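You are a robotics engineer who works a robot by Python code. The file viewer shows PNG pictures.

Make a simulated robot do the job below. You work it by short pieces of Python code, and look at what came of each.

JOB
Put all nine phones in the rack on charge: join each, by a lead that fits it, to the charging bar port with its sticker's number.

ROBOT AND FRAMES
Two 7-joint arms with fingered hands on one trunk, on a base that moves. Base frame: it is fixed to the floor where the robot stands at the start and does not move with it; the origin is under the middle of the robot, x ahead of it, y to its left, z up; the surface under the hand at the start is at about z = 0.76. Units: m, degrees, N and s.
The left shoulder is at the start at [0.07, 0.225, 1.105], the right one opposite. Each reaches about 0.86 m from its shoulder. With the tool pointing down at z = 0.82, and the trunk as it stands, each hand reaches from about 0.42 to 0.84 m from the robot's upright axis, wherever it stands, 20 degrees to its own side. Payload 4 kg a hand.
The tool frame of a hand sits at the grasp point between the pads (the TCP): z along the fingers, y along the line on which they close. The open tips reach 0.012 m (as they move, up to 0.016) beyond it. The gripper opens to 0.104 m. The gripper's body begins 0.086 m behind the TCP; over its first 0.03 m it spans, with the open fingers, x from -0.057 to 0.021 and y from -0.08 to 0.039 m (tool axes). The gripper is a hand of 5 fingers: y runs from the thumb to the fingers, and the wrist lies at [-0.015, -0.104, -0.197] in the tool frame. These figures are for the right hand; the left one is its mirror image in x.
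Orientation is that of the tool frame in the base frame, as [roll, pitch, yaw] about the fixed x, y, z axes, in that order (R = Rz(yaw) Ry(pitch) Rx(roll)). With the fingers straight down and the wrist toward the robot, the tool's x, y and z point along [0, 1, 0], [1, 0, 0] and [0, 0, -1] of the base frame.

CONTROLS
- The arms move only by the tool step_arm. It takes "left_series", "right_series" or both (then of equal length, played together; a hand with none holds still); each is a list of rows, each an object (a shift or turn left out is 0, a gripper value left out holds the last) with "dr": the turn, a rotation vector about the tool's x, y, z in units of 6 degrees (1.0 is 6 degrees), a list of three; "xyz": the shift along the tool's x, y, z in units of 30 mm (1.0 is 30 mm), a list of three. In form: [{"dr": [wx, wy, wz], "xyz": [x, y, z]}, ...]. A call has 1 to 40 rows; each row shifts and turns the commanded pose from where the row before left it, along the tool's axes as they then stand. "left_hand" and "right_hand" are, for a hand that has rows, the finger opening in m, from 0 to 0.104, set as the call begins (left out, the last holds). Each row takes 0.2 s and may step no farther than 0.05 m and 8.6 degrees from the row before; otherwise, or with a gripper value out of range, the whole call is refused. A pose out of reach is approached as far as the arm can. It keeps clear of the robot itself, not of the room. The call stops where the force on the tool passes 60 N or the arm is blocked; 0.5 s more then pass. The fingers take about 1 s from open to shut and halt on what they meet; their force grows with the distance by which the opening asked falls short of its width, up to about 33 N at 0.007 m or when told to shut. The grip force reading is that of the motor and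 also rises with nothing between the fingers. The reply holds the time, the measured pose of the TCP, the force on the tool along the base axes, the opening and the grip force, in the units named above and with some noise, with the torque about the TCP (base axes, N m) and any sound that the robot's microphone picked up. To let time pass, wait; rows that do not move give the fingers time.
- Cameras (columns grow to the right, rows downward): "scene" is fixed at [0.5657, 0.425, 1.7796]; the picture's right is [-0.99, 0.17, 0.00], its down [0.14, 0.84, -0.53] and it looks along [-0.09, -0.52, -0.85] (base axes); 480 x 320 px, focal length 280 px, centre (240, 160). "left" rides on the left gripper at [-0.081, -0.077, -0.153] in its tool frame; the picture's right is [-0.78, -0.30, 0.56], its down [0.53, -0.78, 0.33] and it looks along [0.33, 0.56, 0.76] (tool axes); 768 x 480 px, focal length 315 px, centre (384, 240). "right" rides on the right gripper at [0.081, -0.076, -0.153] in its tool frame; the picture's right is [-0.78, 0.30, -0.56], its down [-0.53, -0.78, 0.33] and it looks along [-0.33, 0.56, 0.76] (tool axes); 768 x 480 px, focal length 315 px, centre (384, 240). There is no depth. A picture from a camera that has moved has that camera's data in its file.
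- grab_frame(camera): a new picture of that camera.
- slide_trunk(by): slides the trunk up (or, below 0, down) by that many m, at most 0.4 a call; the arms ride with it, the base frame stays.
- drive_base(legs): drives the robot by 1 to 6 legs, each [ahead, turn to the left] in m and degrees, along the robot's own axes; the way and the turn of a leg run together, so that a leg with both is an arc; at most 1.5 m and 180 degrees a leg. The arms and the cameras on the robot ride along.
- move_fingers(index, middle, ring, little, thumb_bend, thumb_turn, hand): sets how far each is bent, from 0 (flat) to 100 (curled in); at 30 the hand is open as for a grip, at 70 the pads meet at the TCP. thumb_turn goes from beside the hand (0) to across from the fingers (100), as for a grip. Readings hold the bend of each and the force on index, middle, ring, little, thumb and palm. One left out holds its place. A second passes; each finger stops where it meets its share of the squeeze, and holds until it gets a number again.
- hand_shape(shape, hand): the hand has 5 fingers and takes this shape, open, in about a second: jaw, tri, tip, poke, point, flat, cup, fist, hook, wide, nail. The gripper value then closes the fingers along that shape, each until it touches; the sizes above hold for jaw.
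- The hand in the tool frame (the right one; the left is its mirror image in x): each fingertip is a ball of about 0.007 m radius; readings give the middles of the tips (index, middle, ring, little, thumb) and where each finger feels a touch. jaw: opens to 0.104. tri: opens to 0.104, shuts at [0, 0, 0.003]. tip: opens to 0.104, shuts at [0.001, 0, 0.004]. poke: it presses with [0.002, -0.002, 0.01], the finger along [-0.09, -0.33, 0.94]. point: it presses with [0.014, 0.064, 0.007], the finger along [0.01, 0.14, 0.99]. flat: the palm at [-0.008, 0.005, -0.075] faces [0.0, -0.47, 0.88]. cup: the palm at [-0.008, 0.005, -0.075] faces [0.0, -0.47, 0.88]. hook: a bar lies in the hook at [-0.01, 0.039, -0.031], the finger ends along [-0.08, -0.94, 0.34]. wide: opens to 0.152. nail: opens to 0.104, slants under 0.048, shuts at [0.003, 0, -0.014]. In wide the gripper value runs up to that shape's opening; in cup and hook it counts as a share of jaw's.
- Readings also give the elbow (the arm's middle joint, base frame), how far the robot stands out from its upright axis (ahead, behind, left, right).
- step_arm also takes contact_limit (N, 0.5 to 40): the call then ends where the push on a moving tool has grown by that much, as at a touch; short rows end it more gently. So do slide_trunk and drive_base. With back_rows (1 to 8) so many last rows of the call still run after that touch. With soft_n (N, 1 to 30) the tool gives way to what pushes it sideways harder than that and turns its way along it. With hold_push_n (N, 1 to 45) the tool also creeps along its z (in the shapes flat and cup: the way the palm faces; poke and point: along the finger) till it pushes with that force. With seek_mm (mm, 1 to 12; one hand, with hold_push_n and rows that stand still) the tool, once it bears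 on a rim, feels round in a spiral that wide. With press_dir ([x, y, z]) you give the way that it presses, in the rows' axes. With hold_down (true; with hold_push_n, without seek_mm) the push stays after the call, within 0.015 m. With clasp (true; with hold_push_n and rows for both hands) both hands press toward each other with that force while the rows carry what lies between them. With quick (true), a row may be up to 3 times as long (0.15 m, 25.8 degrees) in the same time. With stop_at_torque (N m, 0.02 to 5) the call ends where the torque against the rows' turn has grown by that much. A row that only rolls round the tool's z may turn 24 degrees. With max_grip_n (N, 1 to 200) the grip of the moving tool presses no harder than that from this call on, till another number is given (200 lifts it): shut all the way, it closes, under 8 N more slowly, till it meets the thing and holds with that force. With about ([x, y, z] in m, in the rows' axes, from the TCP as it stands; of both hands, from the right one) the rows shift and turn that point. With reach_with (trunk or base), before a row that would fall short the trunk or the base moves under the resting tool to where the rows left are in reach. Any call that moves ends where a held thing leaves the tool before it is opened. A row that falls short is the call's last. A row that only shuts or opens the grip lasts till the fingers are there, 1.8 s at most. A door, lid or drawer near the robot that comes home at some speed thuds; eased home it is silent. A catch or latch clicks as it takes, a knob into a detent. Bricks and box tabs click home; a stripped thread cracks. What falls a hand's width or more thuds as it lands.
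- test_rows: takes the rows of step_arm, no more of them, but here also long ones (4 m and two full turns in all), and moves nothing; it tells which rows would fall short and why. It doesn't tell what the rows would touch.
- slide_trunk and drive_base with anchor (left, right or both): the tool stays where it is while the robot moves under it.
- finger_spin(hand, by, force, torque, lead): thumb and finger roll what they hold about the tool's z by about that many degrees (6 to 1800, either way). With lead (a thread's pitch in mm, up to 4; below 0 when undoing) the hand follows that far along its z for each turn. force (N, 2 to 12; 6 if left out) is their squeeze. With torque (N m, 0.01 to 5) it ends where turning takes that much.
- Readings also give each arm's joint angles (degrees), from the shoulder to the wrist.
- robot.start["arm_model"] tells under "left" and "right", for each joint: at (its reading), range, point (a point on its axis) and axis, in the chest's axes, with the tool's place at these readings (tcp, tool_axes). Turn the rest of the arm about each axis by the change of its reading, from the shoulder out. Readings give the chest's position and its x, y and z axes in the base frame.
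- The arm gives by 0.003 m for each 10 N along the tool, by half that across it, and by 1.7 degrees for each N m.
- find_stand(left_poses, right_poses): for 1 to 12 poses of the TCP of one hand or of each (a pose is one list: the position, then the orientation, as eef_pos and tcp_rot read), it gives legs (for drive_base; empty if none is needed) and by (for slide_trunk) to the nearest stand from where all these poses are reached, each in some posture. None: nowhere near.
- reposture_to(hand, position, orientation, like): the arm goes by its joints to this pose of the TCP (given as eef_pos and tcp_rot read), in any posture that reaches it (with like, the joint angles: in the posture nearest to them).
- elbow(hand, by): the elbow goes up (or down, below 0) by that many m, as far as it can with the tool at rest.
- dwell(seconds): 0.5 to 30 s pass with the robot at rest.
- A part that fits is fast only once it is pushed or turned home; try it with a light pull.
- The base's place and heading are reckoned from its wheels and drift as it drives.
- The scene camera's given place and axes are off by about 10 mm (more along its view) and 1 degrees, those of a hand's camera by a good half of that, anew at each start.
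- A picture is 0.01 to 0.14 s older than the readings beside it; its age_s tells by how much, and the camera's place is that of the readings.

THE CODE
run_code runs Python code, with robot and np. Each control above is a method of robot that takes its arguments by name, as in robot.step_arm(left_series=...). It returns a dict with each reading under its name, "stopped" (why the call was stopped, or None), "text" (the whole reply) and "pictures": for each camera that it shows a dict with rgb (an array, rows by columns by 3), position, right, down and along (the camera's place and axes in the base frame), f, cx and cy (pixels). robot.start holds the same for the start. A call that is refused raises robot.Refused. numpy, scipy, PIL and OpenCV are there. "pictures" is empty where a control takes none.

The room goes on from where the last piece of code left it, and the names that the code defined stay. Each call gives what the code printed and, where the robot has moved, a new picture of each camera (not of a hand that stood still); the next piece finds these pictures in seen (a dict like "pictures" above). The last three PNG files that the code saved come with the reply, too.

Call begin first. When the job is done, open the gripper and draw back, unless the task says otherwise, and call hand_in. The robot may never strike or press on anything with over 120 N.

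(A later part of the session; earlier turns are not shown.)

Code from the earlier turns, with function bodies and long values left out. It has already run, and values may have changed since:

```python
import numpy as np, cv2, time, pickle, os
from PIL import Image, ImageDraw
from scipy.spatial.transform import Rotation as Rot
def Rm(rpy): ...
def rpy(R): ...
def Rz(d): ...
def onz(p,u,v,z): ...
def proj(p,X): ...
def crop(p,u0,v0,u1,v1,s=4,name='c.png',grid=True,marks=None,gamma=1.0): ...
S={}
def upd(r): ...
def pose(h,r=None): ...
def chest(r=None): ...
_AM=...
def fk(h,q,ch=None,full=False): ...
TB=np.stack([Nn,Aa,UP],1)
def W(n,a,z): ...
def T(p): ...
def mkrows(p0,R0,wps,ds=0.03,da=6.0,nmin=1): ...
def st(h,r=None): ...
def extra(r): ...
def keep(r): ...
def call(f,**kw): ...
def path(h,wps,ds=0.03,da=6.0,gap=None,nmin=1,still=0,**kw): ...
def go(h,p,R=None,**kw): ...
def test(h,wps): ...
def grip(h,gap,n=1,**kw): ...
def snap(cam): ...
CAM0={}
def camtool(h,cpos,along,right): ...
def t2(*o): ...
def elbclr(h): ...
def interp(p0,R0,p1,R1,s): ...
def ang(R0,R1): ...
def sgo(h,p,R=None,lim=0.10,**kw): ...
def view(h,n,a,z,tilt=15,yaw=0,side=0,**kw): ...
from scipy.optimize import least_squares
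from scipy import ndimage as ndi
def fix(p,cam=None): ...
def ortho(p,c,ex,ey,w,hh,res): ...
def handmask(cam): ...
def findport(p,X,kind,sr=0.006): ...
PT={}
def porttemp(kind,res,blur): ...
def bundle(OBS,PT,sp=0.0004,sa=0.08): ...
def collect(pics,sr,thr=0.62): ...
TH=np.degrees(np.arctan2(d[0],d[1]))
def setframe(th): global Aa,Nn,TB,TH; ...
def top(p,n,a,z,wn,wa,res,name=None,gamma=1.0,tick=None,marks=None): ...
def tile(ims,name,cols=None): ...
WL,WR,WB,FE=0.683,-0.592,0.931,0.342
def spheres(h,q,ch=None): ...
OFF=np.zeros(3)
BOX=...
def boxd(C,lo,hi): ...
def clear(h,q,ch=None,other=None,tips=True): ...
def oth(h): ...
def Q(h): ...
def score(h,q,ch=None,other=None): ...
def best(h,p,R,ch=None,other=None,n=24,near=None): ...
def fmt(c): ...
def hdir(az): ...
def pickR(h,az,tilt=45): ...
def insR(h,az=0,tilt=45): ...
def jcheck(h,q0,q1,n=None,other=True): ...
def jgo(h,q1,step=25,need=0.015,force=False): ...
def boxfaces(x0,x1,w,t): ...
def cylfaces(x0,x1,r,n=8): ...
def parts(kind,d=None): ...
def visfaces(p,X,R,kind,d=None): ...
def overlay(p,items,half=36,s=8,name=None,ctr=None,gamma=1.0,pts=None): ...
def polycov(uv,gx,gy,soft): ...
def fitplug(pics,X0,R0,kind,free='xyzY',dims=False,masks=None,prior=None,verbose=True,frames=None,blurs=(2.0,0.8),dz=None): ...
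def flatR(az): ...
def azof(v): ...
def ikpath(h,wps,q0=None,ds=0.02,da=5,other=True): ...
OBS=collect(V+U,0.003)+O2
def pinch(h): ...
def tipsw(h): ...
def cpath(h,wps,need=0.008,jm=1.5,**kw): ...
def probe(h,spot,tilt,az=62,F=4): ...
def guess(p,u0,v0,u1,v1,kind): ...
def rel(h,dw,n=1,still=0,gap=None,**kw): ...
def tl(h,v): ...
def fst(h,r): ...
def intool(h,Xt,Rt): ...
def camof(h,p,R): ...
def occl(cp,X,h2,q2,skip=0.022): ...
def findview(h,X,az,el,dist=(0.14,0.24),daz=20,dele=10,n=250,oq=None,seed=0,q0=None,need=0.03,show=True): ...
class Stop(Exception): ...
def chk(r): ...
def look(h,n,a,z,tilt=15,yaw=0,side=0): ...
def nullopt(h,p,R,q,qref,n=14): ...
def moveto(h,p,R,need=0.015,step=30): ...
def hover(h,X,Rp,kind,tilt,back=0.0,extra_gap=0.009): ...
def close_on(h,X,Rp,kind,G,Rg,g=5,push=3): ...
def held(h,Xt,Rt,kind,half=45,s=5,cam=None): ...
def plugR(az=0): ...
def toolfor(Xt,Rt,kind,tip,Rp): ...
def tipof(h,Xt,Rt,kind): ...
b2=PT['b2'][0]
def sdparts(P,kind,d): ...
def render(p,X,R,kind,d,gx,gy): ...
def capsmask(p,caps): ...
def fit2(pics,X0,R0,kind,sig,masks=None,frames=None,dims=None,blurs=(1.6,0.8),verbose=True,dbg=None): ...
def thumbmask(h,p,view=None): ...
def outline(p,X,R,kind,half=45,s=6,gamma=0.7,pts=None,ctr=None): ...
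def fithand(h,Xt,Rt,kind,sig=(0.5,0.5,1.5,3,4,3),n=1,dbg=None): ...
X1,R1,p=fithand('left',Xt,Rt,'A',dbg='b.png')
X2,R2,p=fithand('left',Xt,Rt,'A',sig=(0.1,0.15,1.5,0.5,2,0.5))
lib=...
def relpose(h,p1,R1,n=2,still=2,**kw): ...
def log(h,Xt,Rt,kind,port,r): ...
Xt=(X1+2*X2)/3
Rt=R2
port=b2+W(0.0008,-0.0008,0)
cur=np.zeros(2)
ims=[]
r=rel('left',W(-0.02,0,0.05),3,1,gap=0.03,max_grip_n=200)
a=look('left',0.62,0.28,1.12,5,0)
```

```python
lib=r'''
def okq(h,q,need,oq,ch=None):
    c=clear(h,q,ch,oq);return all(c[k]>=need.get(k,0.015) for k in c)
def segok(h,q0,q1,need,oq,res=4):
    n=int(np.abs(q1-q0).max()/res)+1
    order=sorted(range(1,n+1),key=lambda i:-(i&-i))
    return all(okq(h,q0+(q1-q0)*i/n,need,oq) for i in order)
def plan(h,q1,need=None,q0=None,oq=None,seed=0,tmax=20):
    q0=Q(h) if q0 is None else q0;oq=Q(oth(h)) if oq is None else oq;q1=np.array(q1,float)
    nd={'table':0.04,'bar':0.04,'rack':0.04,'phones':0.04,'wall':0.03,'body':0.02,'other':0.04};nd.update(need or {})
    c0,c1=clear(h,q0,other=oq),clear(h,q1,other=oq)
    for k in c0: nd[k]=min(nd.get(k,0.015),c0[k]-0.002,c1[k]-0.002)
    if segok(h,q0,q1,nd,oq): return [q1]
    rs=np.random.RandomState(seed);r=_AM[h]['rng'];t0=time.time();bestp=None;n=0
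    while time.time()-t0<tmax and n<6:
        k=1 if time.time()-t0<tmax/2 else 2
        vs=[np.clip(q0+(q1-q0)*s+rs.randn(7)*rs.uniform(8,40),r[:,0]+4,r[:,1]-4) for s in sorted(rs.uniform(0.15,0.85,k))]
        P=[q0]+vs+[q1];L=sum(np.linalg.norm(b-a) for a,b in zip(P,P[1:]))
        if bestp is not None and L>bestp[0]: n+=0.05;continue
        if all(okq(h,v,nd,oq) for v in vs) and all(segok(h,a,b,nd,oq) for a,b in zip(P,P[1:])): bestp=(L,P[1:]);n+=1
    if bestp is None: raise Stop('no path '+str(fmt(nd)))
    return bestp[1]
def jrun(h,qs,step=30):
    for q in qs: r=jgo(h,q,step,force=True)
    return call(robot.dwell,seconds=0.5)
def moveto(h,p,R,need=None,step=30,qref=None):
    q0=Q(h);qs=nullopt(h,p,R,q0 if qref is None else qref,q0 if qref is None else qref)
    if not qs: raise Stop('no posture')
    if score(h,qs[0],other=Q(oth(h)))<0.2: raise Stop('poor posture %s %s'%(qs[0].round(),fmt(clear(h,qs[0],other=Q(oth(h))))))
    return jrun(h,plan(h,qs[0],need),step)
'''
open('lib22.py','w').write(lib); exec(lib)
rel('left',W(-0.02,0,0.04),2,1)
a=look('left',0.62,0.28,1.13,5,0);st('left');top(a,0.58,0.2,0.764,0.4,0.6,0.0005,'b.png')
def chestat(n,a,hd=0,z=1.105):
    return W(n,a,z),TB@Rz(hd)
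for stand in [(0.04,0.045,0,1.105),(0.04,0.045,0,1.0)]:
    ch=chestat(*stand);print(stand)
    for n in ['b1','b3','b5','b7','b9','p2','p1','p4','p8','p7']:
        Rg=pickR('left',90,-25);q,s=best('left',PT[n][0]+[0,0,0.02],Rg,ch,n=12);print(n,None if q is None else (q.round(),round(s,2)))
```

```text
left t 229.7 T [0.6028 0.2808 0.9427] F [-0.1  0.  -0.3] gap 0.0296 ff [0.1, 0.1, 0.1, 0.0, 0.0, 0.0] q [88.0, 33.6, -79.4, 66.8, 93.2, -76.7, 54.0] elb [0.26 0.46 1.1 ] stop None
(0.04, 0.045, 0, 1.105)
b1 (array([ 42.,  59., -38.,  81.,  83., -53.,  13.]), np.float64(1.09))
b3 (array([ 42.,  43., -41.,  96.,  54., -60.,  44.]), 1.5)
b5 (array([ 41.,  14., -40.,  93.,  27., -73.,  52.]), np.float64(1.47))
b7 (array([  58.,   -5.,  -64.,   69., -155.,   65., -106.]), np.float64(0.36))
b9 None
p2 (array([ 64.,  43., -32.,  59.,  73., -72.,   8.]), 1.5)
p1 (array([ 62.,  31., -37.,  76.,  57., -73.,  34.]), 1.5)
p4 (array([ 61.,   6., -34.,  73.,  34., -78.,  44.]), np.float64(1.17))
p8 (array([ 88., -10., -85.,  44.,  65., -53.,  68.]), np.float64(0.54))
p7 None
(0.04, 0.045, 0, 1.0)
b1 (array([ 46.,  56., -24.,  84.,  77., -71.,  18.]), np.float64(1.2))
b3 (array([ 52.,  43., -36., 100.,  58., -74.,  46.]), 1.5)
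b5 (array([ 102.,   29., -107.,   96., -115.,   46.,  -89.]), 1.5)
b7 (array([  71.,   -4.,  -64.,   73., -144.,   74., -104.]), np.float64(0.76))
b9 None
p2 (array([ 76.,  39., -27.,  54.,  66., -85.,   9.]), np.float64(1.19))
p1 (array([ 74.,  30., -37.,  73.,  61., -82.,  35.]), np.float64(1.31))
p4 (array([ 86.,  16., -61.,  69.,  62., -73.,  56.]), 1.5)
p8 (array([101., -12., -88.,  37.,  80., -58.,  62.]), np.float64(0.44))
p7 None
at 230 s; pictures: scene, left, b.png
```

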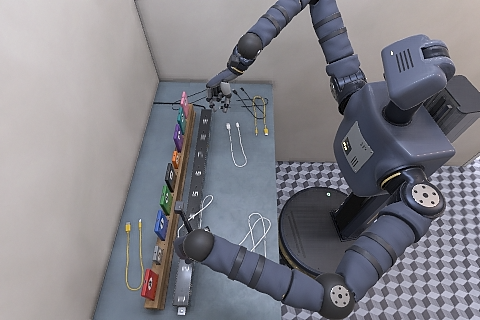

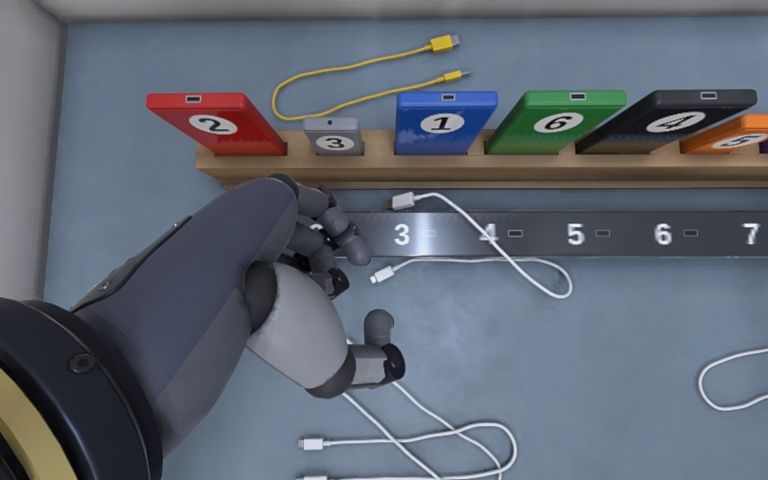

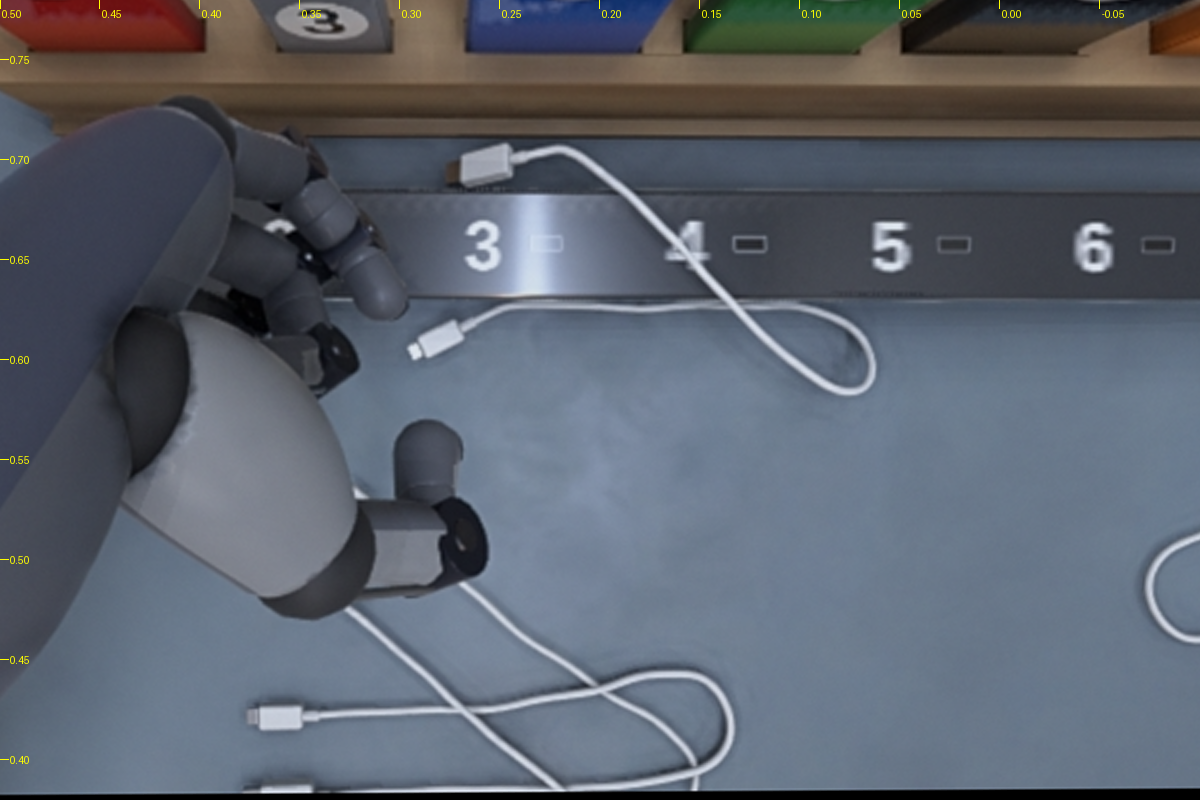

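```python
lib=r'''
def basepose():
    x,y,hd=S['robot x, y, heading'];t=T([x,y,0]);return np.array([t[0],t[1],hd+TH])
def mirror(q): return np.array(q,float)
def sweep(legs,ql=None,qr=None):
    """least clearance of both arms along base legs"""
    c,C=chest();x,y,hd=S['robot x, y, heading'];b=np.array([x,y,0.]);loc=Rz(-hd)@(c-b);m={}
    for d,t in legs:
        n=int(max(abs(d)/0.02,abs(t)/3))+1
        for i in range(n):
            b=b+Rz(hd+t/n/2)@[d/n,0,0];hd+=t/n;ch=(b+Rz(hd)@loc,Rz(hd))
            for h,q in(('left',Q('left') if ql is None else ql),('right',Q('right') if qr is None else qr)):
                for k,v in clear(h,q,ch).items(): m[k]=min(m.get(k,9),v)
            bt=T(b);m['basewall']=min(m.get('basewall',9),WL-bt[1]-0.27,bt[1]-WR-0.27);m['basefront']=min(m.get('basefront',9),0.335-bt[0]-0.27)
    return fmt(m),T(b).round(3),round(hd+TH,1)
'''
open('lib23.py','w').write(lib); exec(lib)
FE=0.335;BOX['table']=((FE,WR,0.70),(WB,WL,0.76))
HOME=np.array([25,22,-20,125,40,-85,30.]);p,R=fk('left',HOME);print(T(p),T(R[:,2]),T(R[:,1]),fmt(clear('left',HOME)))
print(T(fk('right',HOME)[0]),fmt(clear('right',HOME)))
jrun('left',plan('left',HOME));st('left')
print(sweep([(0,36),(0.06,0)]))
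```

```text
[0.4652 0.1766 0.8873] [ 0.107  -0.3884 -0.9152] [ 0.9829 -0.0971  0.1562] {'table': 0.115, 'bar': 0.161, 'rack': 0.211, 'phones': 0.224, 'wall': 0.242, 'body': 0.159}
[0.4965 0.0327 0.8872] {'table': 0.031, 'bar': 0.137, 'rack': 0.179, 'phones': 0.181, 'wall': 0.244, 'body': 0.159}
  posture differs [ 36.7  40.2 -38.3 125.1  46.8 -70.   46.3] [ 25.  22. -20. 125.  40. -85.  30.]
left t 234.2 T [0.4655 0.1773 0.8852] F [-0.3  0.1  0. ] gap 0.0296 ff [0.0, 0.0, 0.1, 0.0, 0.0, 0.0] q [36.6, 40.2, -38.3, 125.0, 46.6, -69.9, 46.2] elb [0.14 0.47 0.91] stop None
({'table': 0.114, 'bar': 0.169, 'rack': 0.22, 'phones': 0.204, 'wall': 0.115, 'body': 0.2, 'basewall': 0.323, 'basefront': 0.025}, array([0.04 , 0.046, 0.   ]), np.float64(48.3))
at 234 s; pictures: scene, left
```

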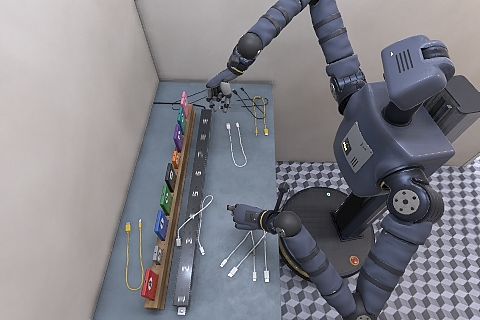

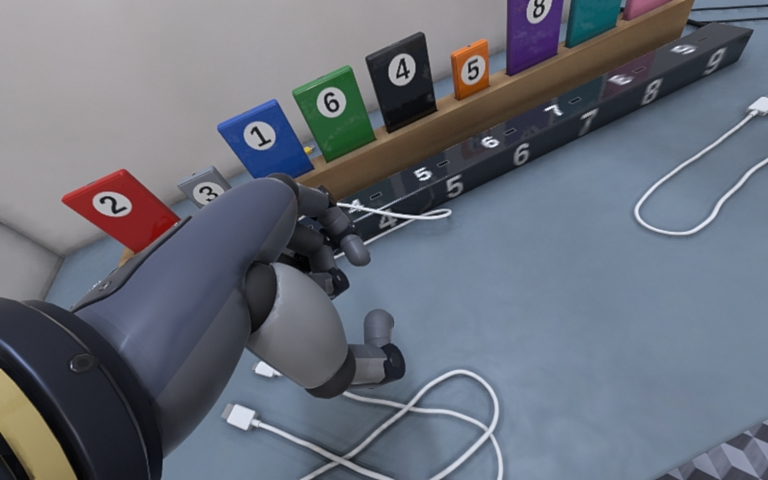

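```python
r=chk(call(robot.drive_base,legs=[[0,36],[0.06,0]]));print(basepose());st('left');st('right')
HOME=np.array([42,38,-38,125,46,-72,44.])
qg=np.array([50,38,-25,118,46,-72,30.]);print(T(fk('right',qg)[0]),fmt(clear('right',qg,other=Q('left'))))
qs=plan('right',qg,need={'wall':0.06,'other':0.08});print(np.round(qs))
q0=Q('right')
for s in np.linspace(0,1,6): q=q0+(qs[0]-q0)*s;print(q.round(),T(fk('right',q)[0]),fmt(clear('right',q,other=Q('left'))))
```

```text
[ 0.0413  0.0464 47.7579]
left t 237.4 T [0.3165 0.4569 0.8877] F [ 0.  -0.5  0.4] gap 0.0296 ff [0.0, 0.1, 0.0, 0.0, 0.0, 0.0] q [36.7, 40.1, -38.3, 125.0, 46.6, -70.0, 46.3] elb [-0.12  0.51  0.91] stop None
right t 237.4 T [0.5547 0.2774 1.0788] F [-0.3 -0.2 -0.2] gap 0.019 ff [0.0, 0.0, 0.0, 0.1, 0.1, 0.0] q [-18.1, 132.6, 28.1, 115.4, 106.4, -44.9, 85.5] elb [ 0.49 -0.15  1.32] stop None
[0.5438 0.3831 1.051 ] {'table': 0.131, 'bar': 0.113, 'rack': 0.139, 'phones': 0.131, 'wall': 0.273, 'body': 0.246, 'other': 0.205}
[[ 50.  38. -25. 118.  46. -72.  30.]]
[-18. 133.  28. 115. 106. -45.  86.] [0.5537 0.2775 1.0799] {'table': 0.307, 'bar': 0.272, 'rack': 0.269, 'phones': 0.214, 'wall': 0.307, 'body': 0.231, 'other': 0.292}
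[ -4. 114.  17. 116.  94. -50.  74.] [0.6313 0.2004 1.0863] {'table': 0.317, 'bar': 0.276, 'rack': 0.252, 'phones': 0.176, 'wall': 0.239, 'body': 0.284, 'other': 0.391}
[  9.  95.   7. 116.  82. -56.  63.] [0.6652 0.1677 1.0531] {'table': 0.282, 'bar': 0.241, 'rack': 0.216, 'phones': 0.134, 'wall': 0.208, 'body': 0.316, 'other': 0.417}
[ 23.  76.  -4. 117.  70. -61.  52.] [0.6622 0.1996 1.0154] {'table': 0.219, 'bar': 0.201, 'rack': 0.181, 'phones': 0.103, 'wall': 0.208, 'body': 0.316, 'other': 0.384}
[ 36.  57. -14. 117.  58. -67.  41.] [0.6229 0.2832 1.0094] {'table': 0.15, 'bar': 0.132, 'rack': 0.154, 'phones': 0.126, 'wall': 0.246, 'body': 0.287, 'other': 0.306}
[ 50.  38. -25. 118.  46. -72.  30.] [0.5438 0.3831 1.051 ] {'table': 0.131, 'bar': 0.113, 'rack': 0.139, 'phones': 0.131, 'wall': 0.273, 'body': 0.246, 'other': 0.205}
at 237 s; pictures: scene, right, left
```

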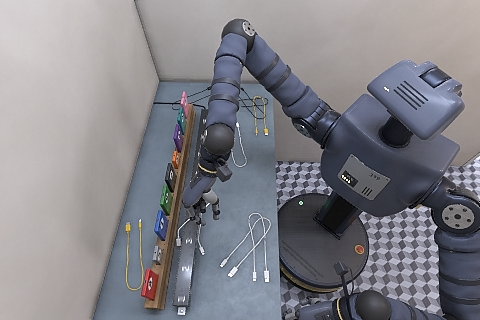

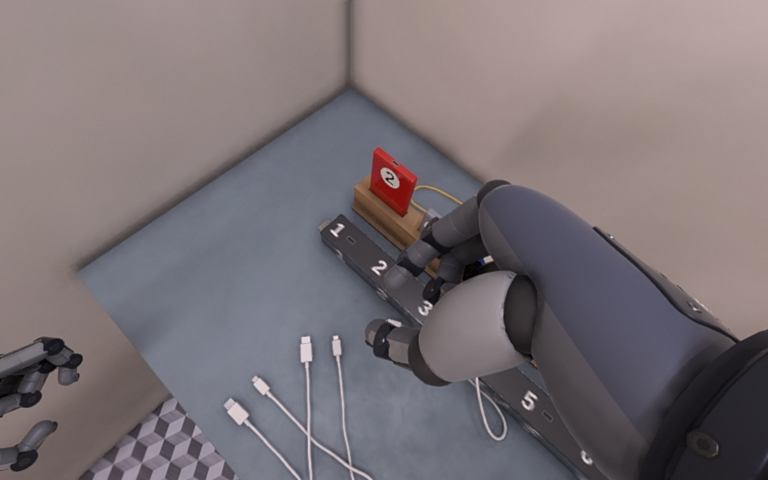

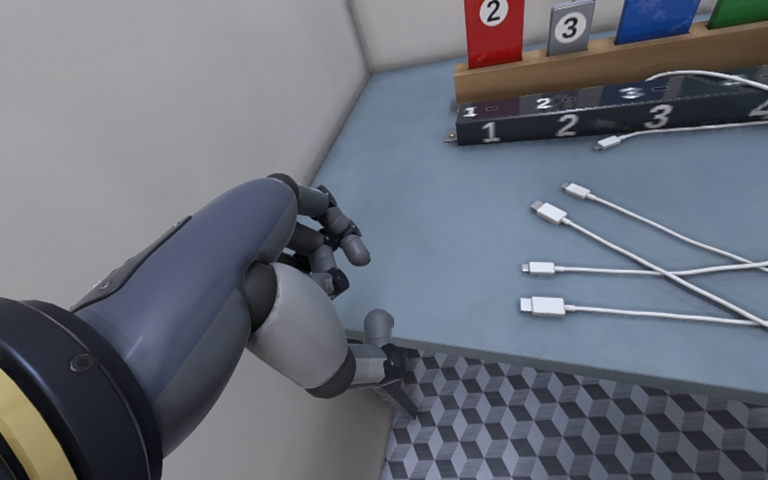

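```python
jrun('right',qs,step=25);st('right')
print(sweep([(0,-47.76)]))
m=sweep([(0,-47.76)])[0]
if m['wall']>0.04 and m['phones']>0.04:
    chk(call(robot.drive_base,legs=[[0,-47.76]]));print(basepose());st('left');st('right')
```

```text
posture differs [ 40.1  70.6 -24.6 117.5  64.  -56.5  49. ] [ 33.  62. -12. 117.  61. -65.  44.]
  posture differs [ 79.   57.3 -64.7 117.8  51.9 -51.2  51.3] [ 50.  38. -25. 118.  46. -72.  30.]
right t 244.1 T [0.5451 0.383  1.0524] F [ 0.5 -0.6  0.2] gap 0.019 ff [0.0, 0.1, 0.0, 0.0, 0.0, 0.1] q [78.9, 57.4, -64.6, 117.8, 51.9, -51.1, 51.3] elb [ 0.58 -0.1   1.07] stop None
({'table': 0.096, 'bar': 0.11, 'rack': 0.152, 'phones': 0.148, 'wall': 0.085, 'body': 0.2, 'basewall': 0.367, 'basefront': 0.024}, array([0.041, 0.046, 0.   ]), np.float64(-0.0))
[ 0.0398  0.0426 -0.1421]
left t 246.8 T [0.5334 0.1189 0.8864] F [-0.5 -0.3 -0.4] gap 0.0296 ff [0.1, 0.1, 0.0, 0.1, 0.0, 0.0] q [37.0, 40.0, -38.3, 125.0, 46.7, -70.3, 46.3] elb [0.28 0.47 0.91] stop None
right t 246.8 T [ 0.6324 -0.1005  1.0522] F [-0.1  0.6 -1.2] gap 0.019 ff [0.0, 0.0, 0.0, 0.0, 0.0, 0.0] q [78.7, 57.4, -64.5, 118.1, 51.3, -51.1, 51.5] elb [ 0.3  -0.45  1.08] stop None
at 247 s; pictures: scene, right, left
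```

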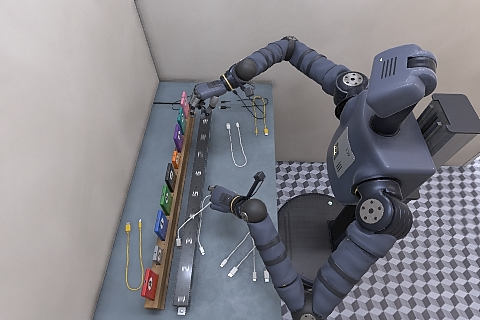

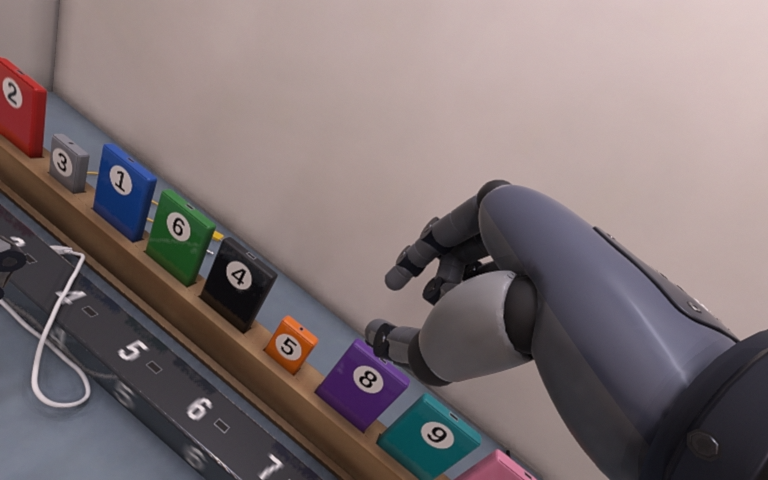

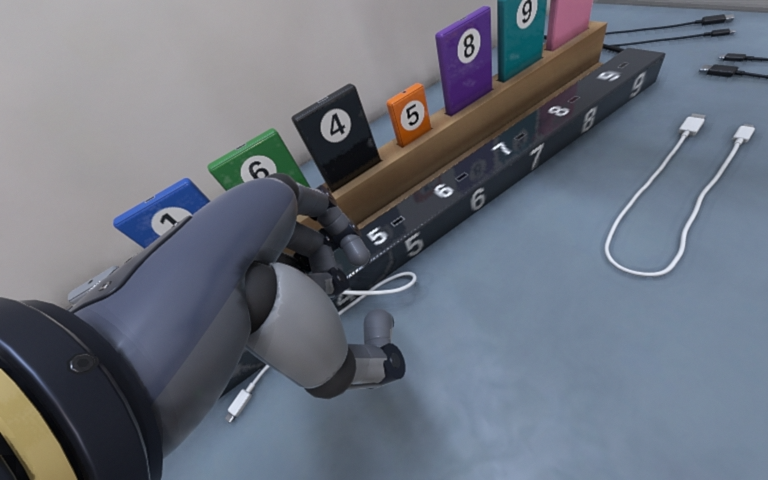

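```python
lib=r'''
def jgo(h,q1,step=25,need=0.015,force=False):
    q0=Q(h);q1=np.array(q1,float)
    n=int(np.ceil(np.abs(q1-q0).max()/step))
    for i in range(1,n+1):
        q=q0+(q1-q0)*i/n;p,R,pts,_=fk(h,q,None,True)
        r=chk(call(robot.reposture_to,hand=h,position=p.tolist(),orientation=rpy(R).tolist(),like=q.tolist()))
        if np.abs(Q(h)-q).max()>7:
            dz=pts[3][2]-fk(h,Q(h),None,True)[2][3][2]
            if abs(dz)>0.012:
                try: chk(call(robot.elbow,hand=h,by=float(dz)))
                except robot.Refused as e: print('  elbow:',e)
            if np.abs(Q(h)-q).max()>14:
                c=clear(h,Q(h),other=Q(oth(h)));print('  posture differs',Q(h),q.round(),round(c['wall'],3))
                if c['wall']<0.015: raise Stop('wall')
    return r
def register(pics,sr=0.012):
    """shift the sockets' places after a drive"""
    global OFF
    tot=np.zeros(4)
    for s_ in (sr,0.003):
        O=collect(pics,s_,0.6);c=np.mean([PT[n][0] for n in PT],0)
        mv=lambda x,X:c+Rz(x[3]*100)@(X-c)+x[:3]
        res=lambda x:np.r_[np.concatenate([proj(fix(o[0]),mv(x,PT[o[1]][0]))-o[2] for o in O]),x[2]/0.0003]
        s=least_squares(res,np.zeros(4),loss='cauchy',f_scale=0.7,x_scale=0.001);x=s.x;tot+=x
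        for n in PT: PT[n]=(mv(x,PT[n][0]),PT[n][1])
        setframe(TH-x[3]*100)
    OFF=T(PT['b5'][0])-np.array([0.6534,0.0468,0.7994]);OFF[2]=0
    print(len(O),'obs; shift',T(tot[:3]),'turn',round(tot[3]*100,2),'med res',np.median(np.abs(s.fun)).round(2),'OFF',OFF);return O
'''
open('lib24.py','w').write(lib); exec(lib)
OBS1=list(OBS);PT1=dict(PT);TH1=TH
chk(call(robot.elbow,hand='right',by=-0.12));st('right')
N2=[]
N2.append(look('left',0.55,0.33,1.13,15,0))
N2.append(look('right',0.55,-0.15,1.13,15,0))
for n,az,tl_ in [('b7',-90,-25),('b6',-50,10)]:
    moveto('right',PT[n][0]+W(-0.02,0,0.07),pickR('right',az,tl_));N2.append(snap('right'));st('right')
moveto('right',PT['b8'][0]+W(-0.03,0,0.07),insR('right',-20,55));N2.append(snap('right'));st('right')
O3=register(N2)
tile([Image.fromarray(p['rgb']) for p in N2[1:]],'a.png',2)
for o in O3: print(o[0]['id'],o[1],(o[2]-proj(fix(o[0]),PT[o[1]][0])).round(1),end='; ')
```

```text
right t 248.2 T [ 0.6326 -0.1009  1.0521] F [-0.5  0.2  0.5] gap 0.019 ff [0.0, 0.1, 0.0, 0.0, 0.1, 0.0] q [52.2, 40.5, -27.8, 118.1, 47.0, -70.5, 32.4] elb [ 0.33 -0.39  0.96] stop None
right t 256.5 T [ 0.6328 -0.1376  0.87  ] F [ 0.1  0.  -0.3] gap 0.019 ff [0.0, 0.0, 0.0, 0.0, 0.1, 0.0] q [51.4, 50.7, -49.5, 104.2, 58.6, -61.0, 52.6] elb [ 0.29 -0.43  0.98] stop None
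right t 258.5 T [ 0.6331 -0.0463  0.8695] F [ 0.  -0.1  0.2] gap 0.019 ff [0.0, 0.0, 0.1, 0.0, 0.0, 0.0] q [75.1, 36.7, -77.0, 100.8, 55.9, -65.2, 22.9] elb [ 0.38 -0.36  1.04] stop None
right t 267.1 T [ 0.6233 -0.231   0.8689] F [ 0.1 -0.2  0.2] gap 0.019 ff [0.0, 0.1, 0.0, 0.0, 0.0, 0.0] q [31.8, -4.1, -12.0, 98.8, -51.8, -113.8, 105.2] elb [ 0.3  -0.15  0.84] stop None
37 obs; shift [ 0.0014 -0.0016  0.0005] turn -0.09 med res 0.29 OFF [ 0.0014 -0.0005  0.    ]
64 p2 [0.3 2.5]; 64 b2 [0.  1.9]; 64 p3 [0.5 2.4]; 64 b3 [0.2 2.1]; 64 p1 [0.3 2.9]; 64 b4 [-0.   2.3]; 64 p6 [0.2 3.1]; 64 b5 [-0.   2.4]; 64 p4 [0.3 3.1]; 64 b6 [-0.2  2.6]; 65 b3 [0.5 0.2]; 65 b4 [0.2 0. ]; 65 p6 [0.1 0.7]; 65 b5 [0. 0.]; 65 p4 [-0.3  0.5]; 65 b6 [-0.1 -0.2]; 65 p5 [-0.2  0.2]; 65 b7 [-0.2 -0.2]; 65 p8 [-0.5  0. ]; 65 p9 [-0.2  0.3]; 65 p7 [-0.5  0. ]; 66 b4 [ 0.2 -1.1]; 66 b5 [ 0.  -0.9]; 66 p4 [ 0.3 -1.2]; 66 b6 [-0.1 -0.7]; 66 p5 [ 0.3 -0.8]; 66 p8 [ 0.2 -0.6]; 66 p9 [ 0.5 -0.1]; 66 p7 [-0.   0.1]; 67 b4 [ 0.4 -0.5]; 67 b5 [ 0.4 -0.7]; 67 b6 [ 0.5 -0.5]; 67 b7 [ 0.5 -0.2]; 68 b8 [ 2.1 -0.1]; 68 p9 [ 4.3 -0.1]; 68 b9 [1.5 0.1]; 68 p7 [2.7 0.8];
at 267 s; pictures: scene, right, left, a.png
```

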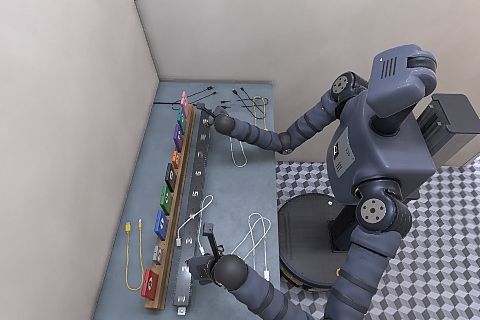

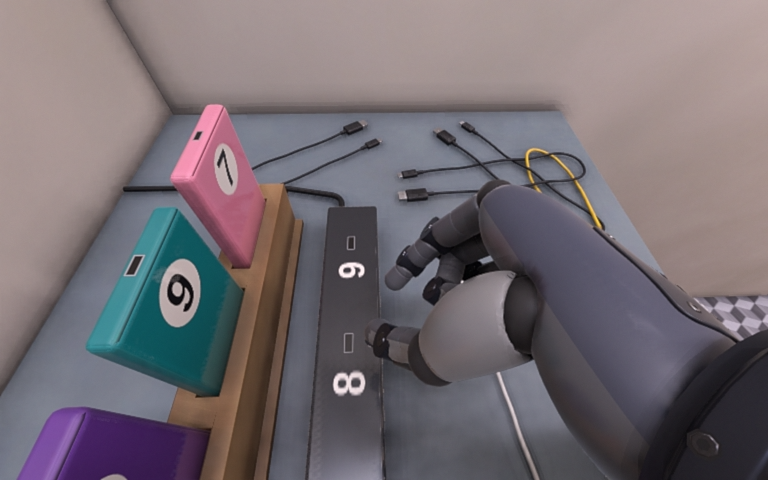

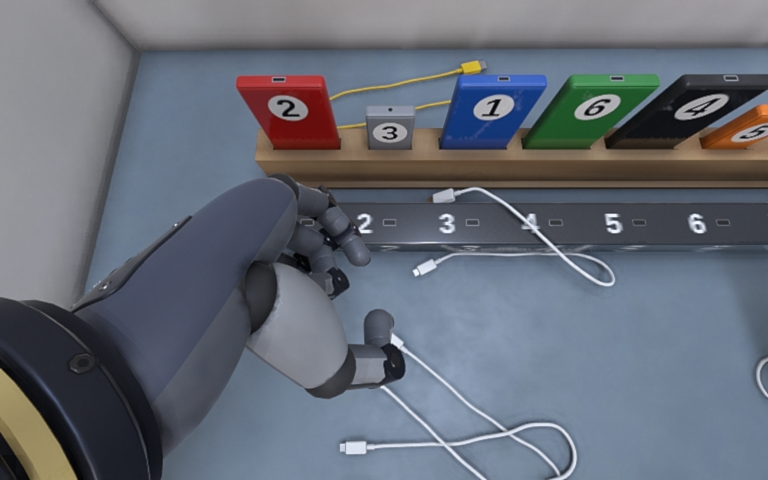

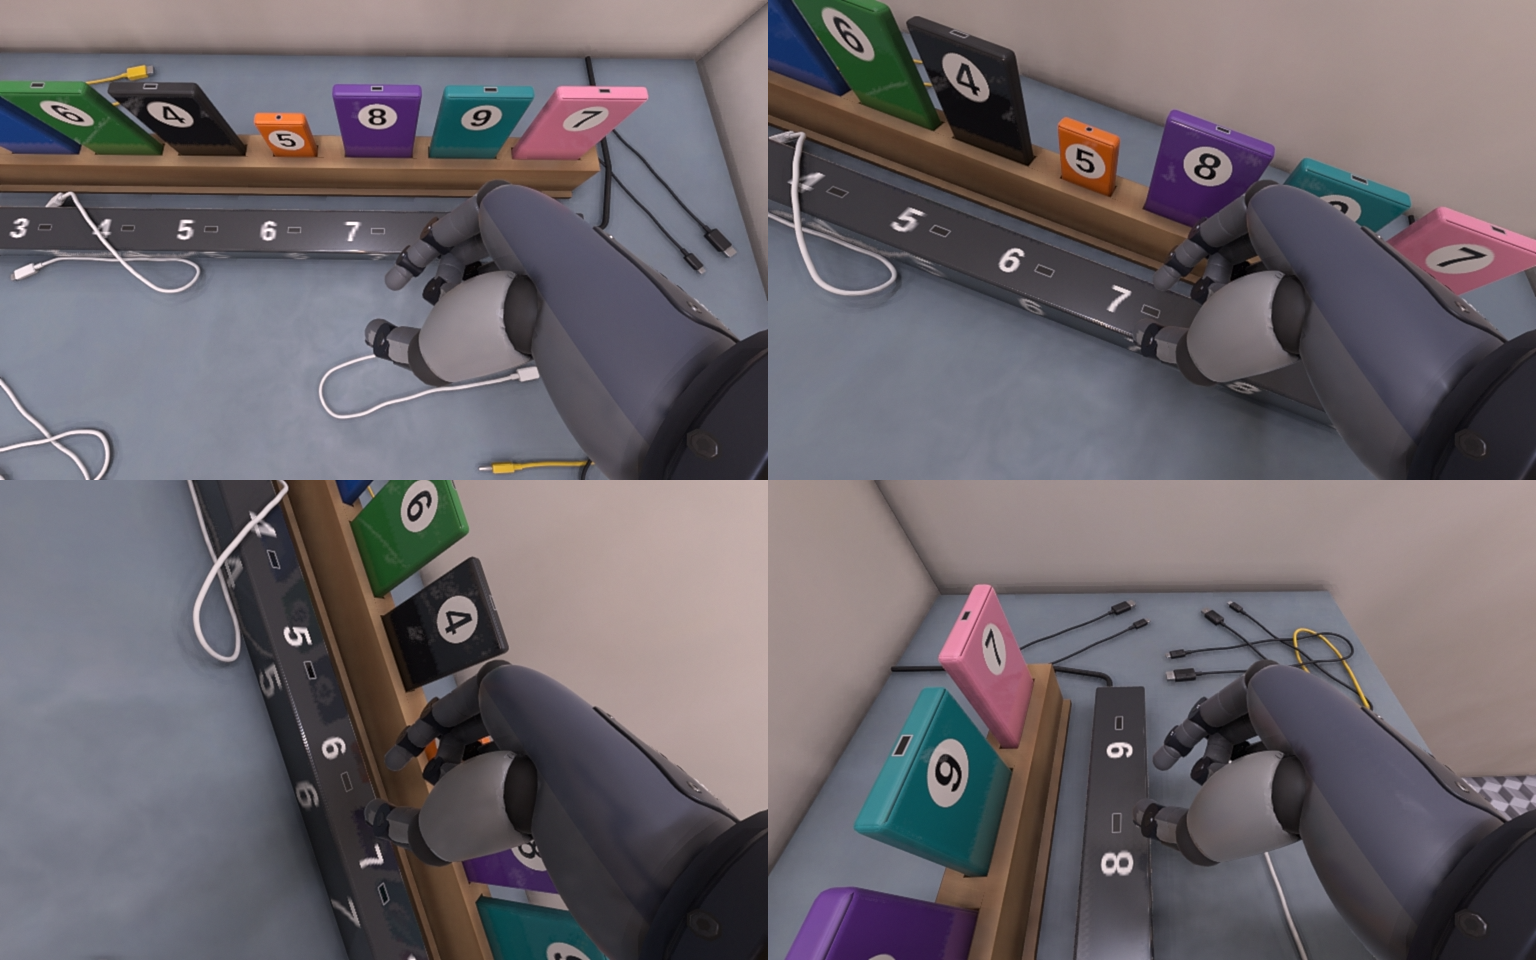

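```python
def bundle2(OBS,sp=0.0007,sa=0.08):
    names=sorted({o[1] for o in OBS});pics={o[0]['id']:o[0] for o in OBS};ids=list(pics);c=PT['b5'][0]
    def unpack(x):
        cam={h:(CAM0[h][0]+x[6*i:6*i+3],CAM0[h][1]@Rot.from_rotvec(x[6*i+3:6*i+6]).as_matrix()) for i,h in enumerate(('left','right'))}
        return cam,x[15:15+3*len(names)].reshape(-1,3),x[15+3*len(names):].reshape(-1,6)
    by={i:[o for o in OBS if o[0]['id']==i] for i in ids};ix={i:[names.index(o[1]) for o in by[i]] for i in ids};uv={i:np.array([o[2] for o in by[i]]) for i in ids}
    def res(x):
        cam,X,D=unpack(x);r=[]
        for k,i in enumerate(ids):
            p=dict(pics[i]);p['tp']=p['tp']+D[k,:3];p['tR']=Rot.from_rotvec(D[k,3:]).as_matrix()@p['tR']
            if i<64: E=Rz(np.degrees(x[14]));p['tp']=c+E@(p['tp']-c)+[x[12],x[13],0];p['tR']=E@p['tR']
            r.append(((proj(fix(p,cam),X[ix[i]])-uv[i])/0.15).ravel())
        return np.r_[np.concatenate(r),D[:,:3].ravel()/sp,D[:,3:].ravel()/np.radians(sa),x[:15]/0.01]
    x0=np.r_[np.zeros(15),np.concatenate([PT[n][0] for n in names]),np.zeros(6*len(ids))]
    s=least_squares(res,x0,loss='soft_l1',x_scale=0.001);cam,X,D=unpack(s.x);cov=np.linalg.inv(s.jac.T@s.jac)
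    print('cam',s.x[:15],'\nsd',np.sqrt(np.diag(cov))[:15]);print('med',np.median(np.abs(s.fun[:2*len(OBS)]))*0.15)
    for i,d in zip(ids,D): print(i,pics[i]['cam'],(T(d[:3])*1e3).round(1),np.degrees(T(d[3:])).round(2))
    return cam,dict(zip(names,X))
N2.append(look('left',0.58,0.22,1.13,10,20))
moveto('left',PT['b2'][0]+W(-0.02,0,0.08),pickR('left',90,-25));N2.append(snap('left'))
O3=collect(N2,0.004,0.6)
cam,X=bundle2(OBS1+O3);CAM=cam
for n in X: PT[n]=(X[n],PT[n][1])
B=np.array([PT['b%d'%i][0] for i in range(1,10)]);d=np.linalg.svd(B-B.mean(0))[2][0];d*=np.sign(d[1]);setframe(np.degrees(np.arctan2(d[0],d[1])));print(TH)
for n in ('b1','b5','b9','p2','p4','p7'): print(n,T(PT[n][0]))
```

```text
cam [-0.0045 -0.0063 -0.0002 -0.0043 -0.0096  0.0017  0.0031  0.0019  0.0018  0.0013 -0.0027 -0.0083  0.0002 -0.0015 -0.0019] 
sd [0.0006 0.0005 0.0007 0.0009 0.0008 0.0011 0.0005 0.0005 0.0008 0.0011 0.001  0.0011 0.0004 0.0004 0.0008]
med 0.037552015021020686
6 left [ 0.2 -0.4 -0.8] [-0.11  0.05 -0.02]
7 left [0.  0.1 0.2] [-0.05  0.08 -0.02]
8 left [-0.7  0.1 -0.6] [ 0.06 -0.01  0.07]
9 left [0.1 0.5 0. ] [ 0.02 -0.03  0.09]
10 left [0.3 0.1 0.8] [-0.06  0.01 -0.09]
11 left [-0.5 -0.3 -0. ] [0.04 0.02 0.  ]
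12 left [-0.9 -0.2  0.8] [ 0.05  0.02 -0.03]
13 left [-0.3 -0.1 -0.4] [ 0.07 -0.02 -0.06]
14 right [ 1.2  0.3 -0.4] [-0.04  0.01  0.  ]
15 right [ 0.9 -0.4 -0.2] [-0.05 -0.07  0.07]
16 right [-0.  -0.1  0.9] [-0.01 -0.01  0.01]
17 right [-0.4 -0.   0.3] [ 0.07 -0.01 -0.04]
20 left [-1.   0.4 -0.3] [0.02 0.   0.  ]
21 left [ 0.7 -0.3  1.2] [-0.02 -0.13  0.03]
22 left [ 1.  -0.1  0.7] [ 0.05  0.01 -0.  ]
23 left [-0.1  0.5 -0.6] [ 0.04  0.01 -0.02]
64 left [1.  0.2 0.1] [-0.05 -0.01  0.04]
65 right [-0.5 -0.2 -0. ] [ 0.04  0.08 -0.04]
66 right [-0.4  0.2 -0.4] [-0.07  0.05  0.05]
67 right [ 0.1  0.1 -0.4] [0.05 0.   0.01]
68 right [0.  0.1 0.2] [-0.03 -0.02 -0.03]
69 left [-0.3  0.1  0.3] [-0.02  0.02  0.08]
70 left [ 0.5 -0.7 -0.6] [ 0.04 -0.12 -0.  ]
12.40648930045489
b1 [0.6539 0.4154 0.8007]
b5 [0.6539 0.0474 0.8005]
b9 [ 0.6539 -0.3207  0.8002]
p2 [0.739  0.4152 0.9184]
p4 [0.7388 0.0473 0.9184]
p7 [ 0.7389 -0.3208  0.9182]
at 274 s; pictures: scene, left
```

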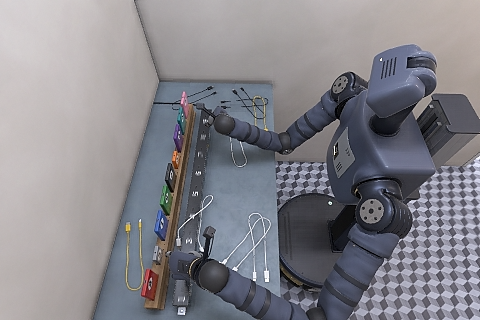

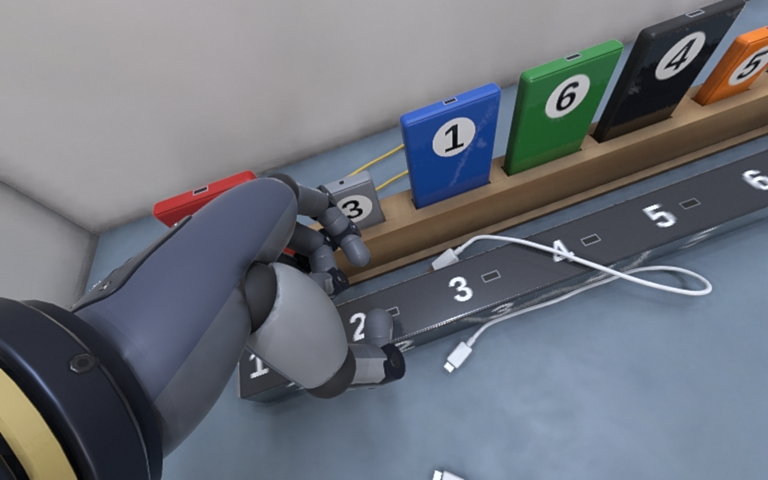

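```python
lib=r'''
def ridge(p,col='w'):
    im=p['rgb'].astype(np.float32)
    g={'w':im.min(2),'k':-im.max(2),'y':(im[...,0]+im[...,1])/2-im[...,2]}[col]
    return cv2.GaussianBlur(g,(0,0),1.2)-cv2.GaussianBlur(g,(0,0),5)
def cablept(p,u,v,others,col='w',zr=(0.76,0.86)):
    rg=ridge(p,col);w=rg[v-3:v+4,u-3:u+4];dy,dx=np.unravel_index(w.argmax(),w.shape);u+=dx-3;v+=dy-3
    zs=np.arange(zr[0],zr[1],0.0005);X=np.array([onz(fix(p),u,v,z) for z in zs]);sc=0
    for o in others:
        uv=proj(fix(o),X);sc=sc+np.sqrt(np.maximum(ndi.map_coordinates(ridge(o,col),[uv[:,1],uv[:,0]],order=1),0))
    i=int(np.argmax(sc));return X[i]
# ---- tracker of the commanded pose
EST={}
def pose(h,r=None):
    if r is None and h in EST: return EST[h][0].copy(),EST[h][1].copy()
    r=r or S
    return np.array(r[h+'_eef_pos'],float),Rm(r[h+'_tcp_rot'])
LASTR={}
def track(f,kw,r):
    for h in('left','right'):
        pm,Rr=pose(h,r);fresh=LASTR.get(h) is None or np.abs(LASTR[h]-pm).max()>0.00025;LASTR[h]=pm
        if h not in EST: EST[h]=[pm,Rr,0.7**2];continue
        p,R,var=EST[h]
        if f.__name__=='step_arm' and h+'_series' in kw:
            if r['stopped'] or any(k in kw for k in('hold_push_n','soft_n','about')): var=100
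            for row in kw[h+'_series']:
                d=np.array(row.get('xyz',[0,0,0]))*0.03;w=np.array(row.get('dr',[0,0,0]))*6
                p=p+R@d;R=R@Rot.from_rotvec(np.radians(w)).as_matrix();var+=np.linalg.norm(d)*1.5+np.linalg.norm(w)*0.004+(0.005 if d.any() else 0)
        elif f.__name__=='reposture_to' and kw['hand']==h: p,R,var=np.array(kw['position']),Rm(kw['orientation']),1.0
        elif f.__name__ in('drive_base','slide_trunk') or(f.__name__=='elbow' and kw['hand']==h): var=100
        if np.linalg.norm(pm-p)>0.0035 or ang(R,Rr)>1: var=100
        if fresh or var>50:
            k=var/(var+0.5);p=p+k*(pm-p);var*=1-k;R=interp(p,R,p,Rr,max(k,0.5))[1]
        EST[h]=[p,R,var]
def call(f,**kw):
    for h in('left','right'): S.pop(h+'_mean force',None);S.pop(h+'_touch',None)
    r=f(**kw);upd(r);track(f,kw,r)
    e=' | '.join(l for l in extra(r).split('\n') if l.strip() and 'joints allow' not in l)
    if e and not(r['stopped'] and 'as much as was asked' in r['stopped']): print('  >',e[:300])
    return r
'''
open('lib25.py','w').write(lib); exec(lib)
print(robot.step_arm.__name__,robot.reposture_to.__name__)
CP=[cablept(N2[-1],u,v,N2[:3]+[N2[-2]]) for u,v in [(490,237),(520,242),(590,264),(640,281),(670,289),(700,293)]]
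print(T(np.array(CP)))
```

```text
call call
[[0.6891 0.2108 0.798 ]
 [0.6721 0.1918 0.804 ]
 [0.6323 0.1535 0.8025]
 [0.609  0.1292 0.7985]
 [0.5947 0.1091 0.7945]
 [0.5873 0.0932 0.791 ]]
at 274 s; pictures: none, as the robot has not moved
```

```python
src=open('lib25.py').read()
src=src.replace("f.__name__=='step_arm' and h+'_series' in kw","h+'_series' in kw").replace("f.__name__=='reposture_to' and kw['hand']==h","'position' in kw and kw['hand']==h").replace("f.__name__ in('drive_base','slide_trunk') or(f.__name__=='elbow' and kw['hand']==h)","'legs' in kw or('by' in kw and kw.get('hand',h)==h)")
open('lib25.py','w').write(src);exec(src)
call(robot.hand_shape,shape='tip',hand='left');grip('left',0.016,4)
moveto('right',W(0.52,-0.2,0.98),pickR('right',-90,0),qref=HOME)
c=(CP[3]+CP[4])/2;Rg=pickR('left',55,0);G=c-Rg@np.array([0,0,0.002])
moveto('left',G+[0,0,0.06],Rg);cpath('left',[(G+[0,0,0.02],Rg)],still=2);a=snap('left')
i0=crop(a,320,230,480,370,5,None,marks=proj(fix(a),np.array(CP+[c])))
chk(go('left',G,Rg,still=2,ds=0.005));a=snap('left')
i1=crop(a,320,230,480,370,5,None,marks=proj(fix(a),np.array(CP+[c])))
r=grip('left',0.0,4,max_grip_n=10);fst('left',r);tile([i0,i1],'a.png')
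```

```text
tips [[-0.0023, 0.0038, 0.0045], [0.0002, -0.0062, 0.0032]] touch [] ff [0.1, 0.0, 0.1, 0.0, 0.1, 0.0] grip 9.8 gap 0.0 h [34.3 35.6] F [ 0.1 -0.  -0.2]
at 295 s; pictures: scene, right, left, a.png
```

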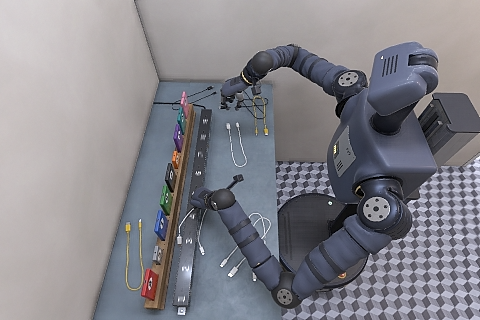

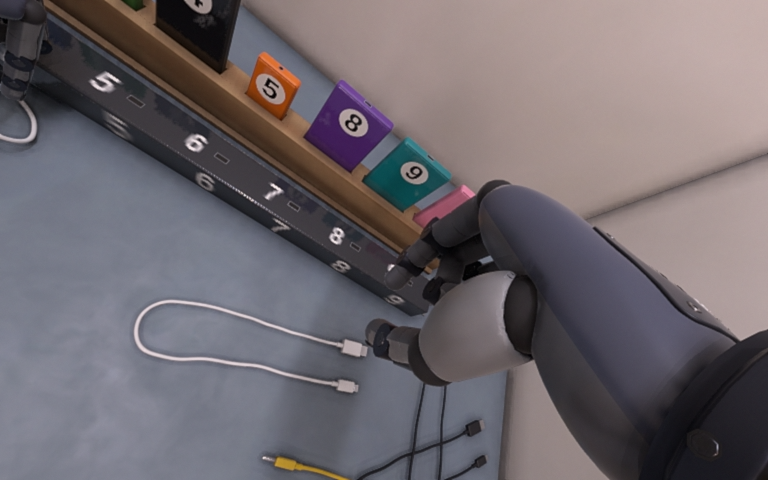

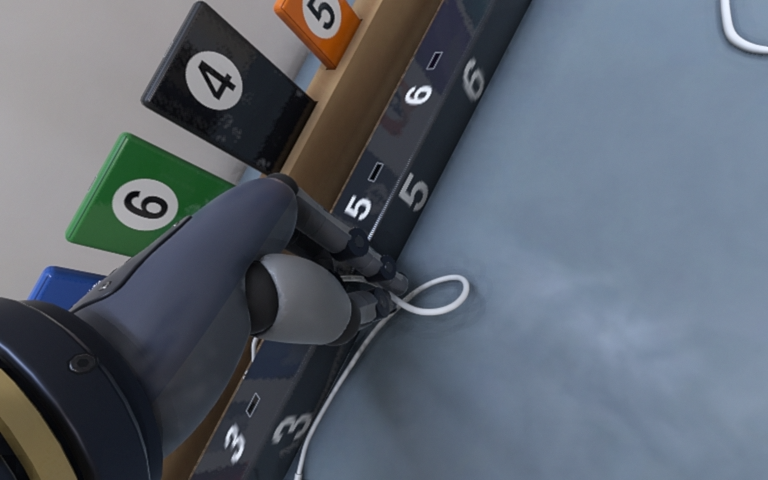

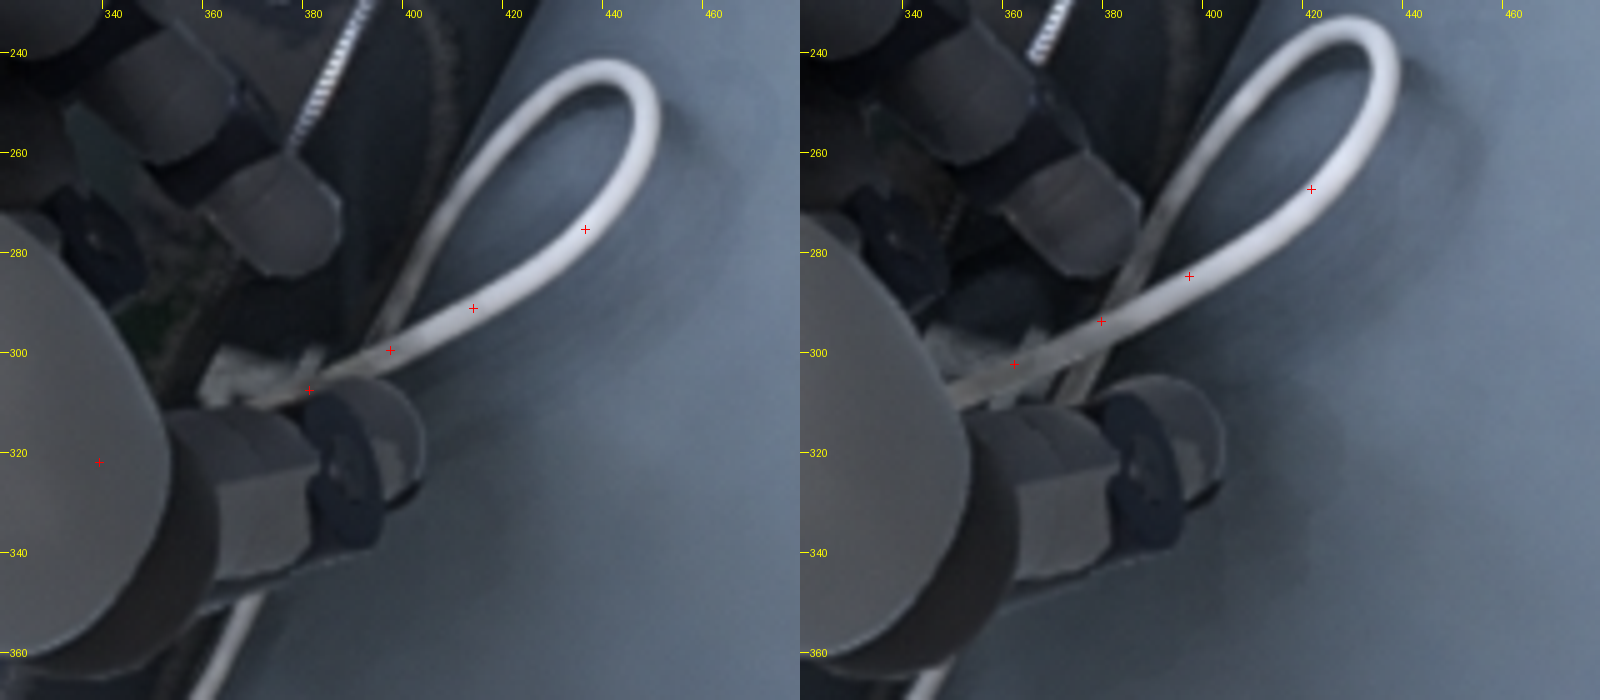

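```python
r=rel('left',W(-0.005,0,0.06),8,2);fst('left',r);a=snap('left');crop(a,280,200,560,420,4,'a.png')
b=snap('right');crop(b,0,0,200,200,4,'b.png')
```

```text
tips [[-0.0016, 0.0032, 0.0038], [0.0065, -0.0028, 0.0021]] touch [] ff [0.1, 0.1, 0.0, 0.1, 0.1, 0.0] grip 9.8 gap 0.0 h [95.2 97. ] F [0.5 0.1 0.2]
at 298 s; pictures: scene, left, a.png, b.png
```

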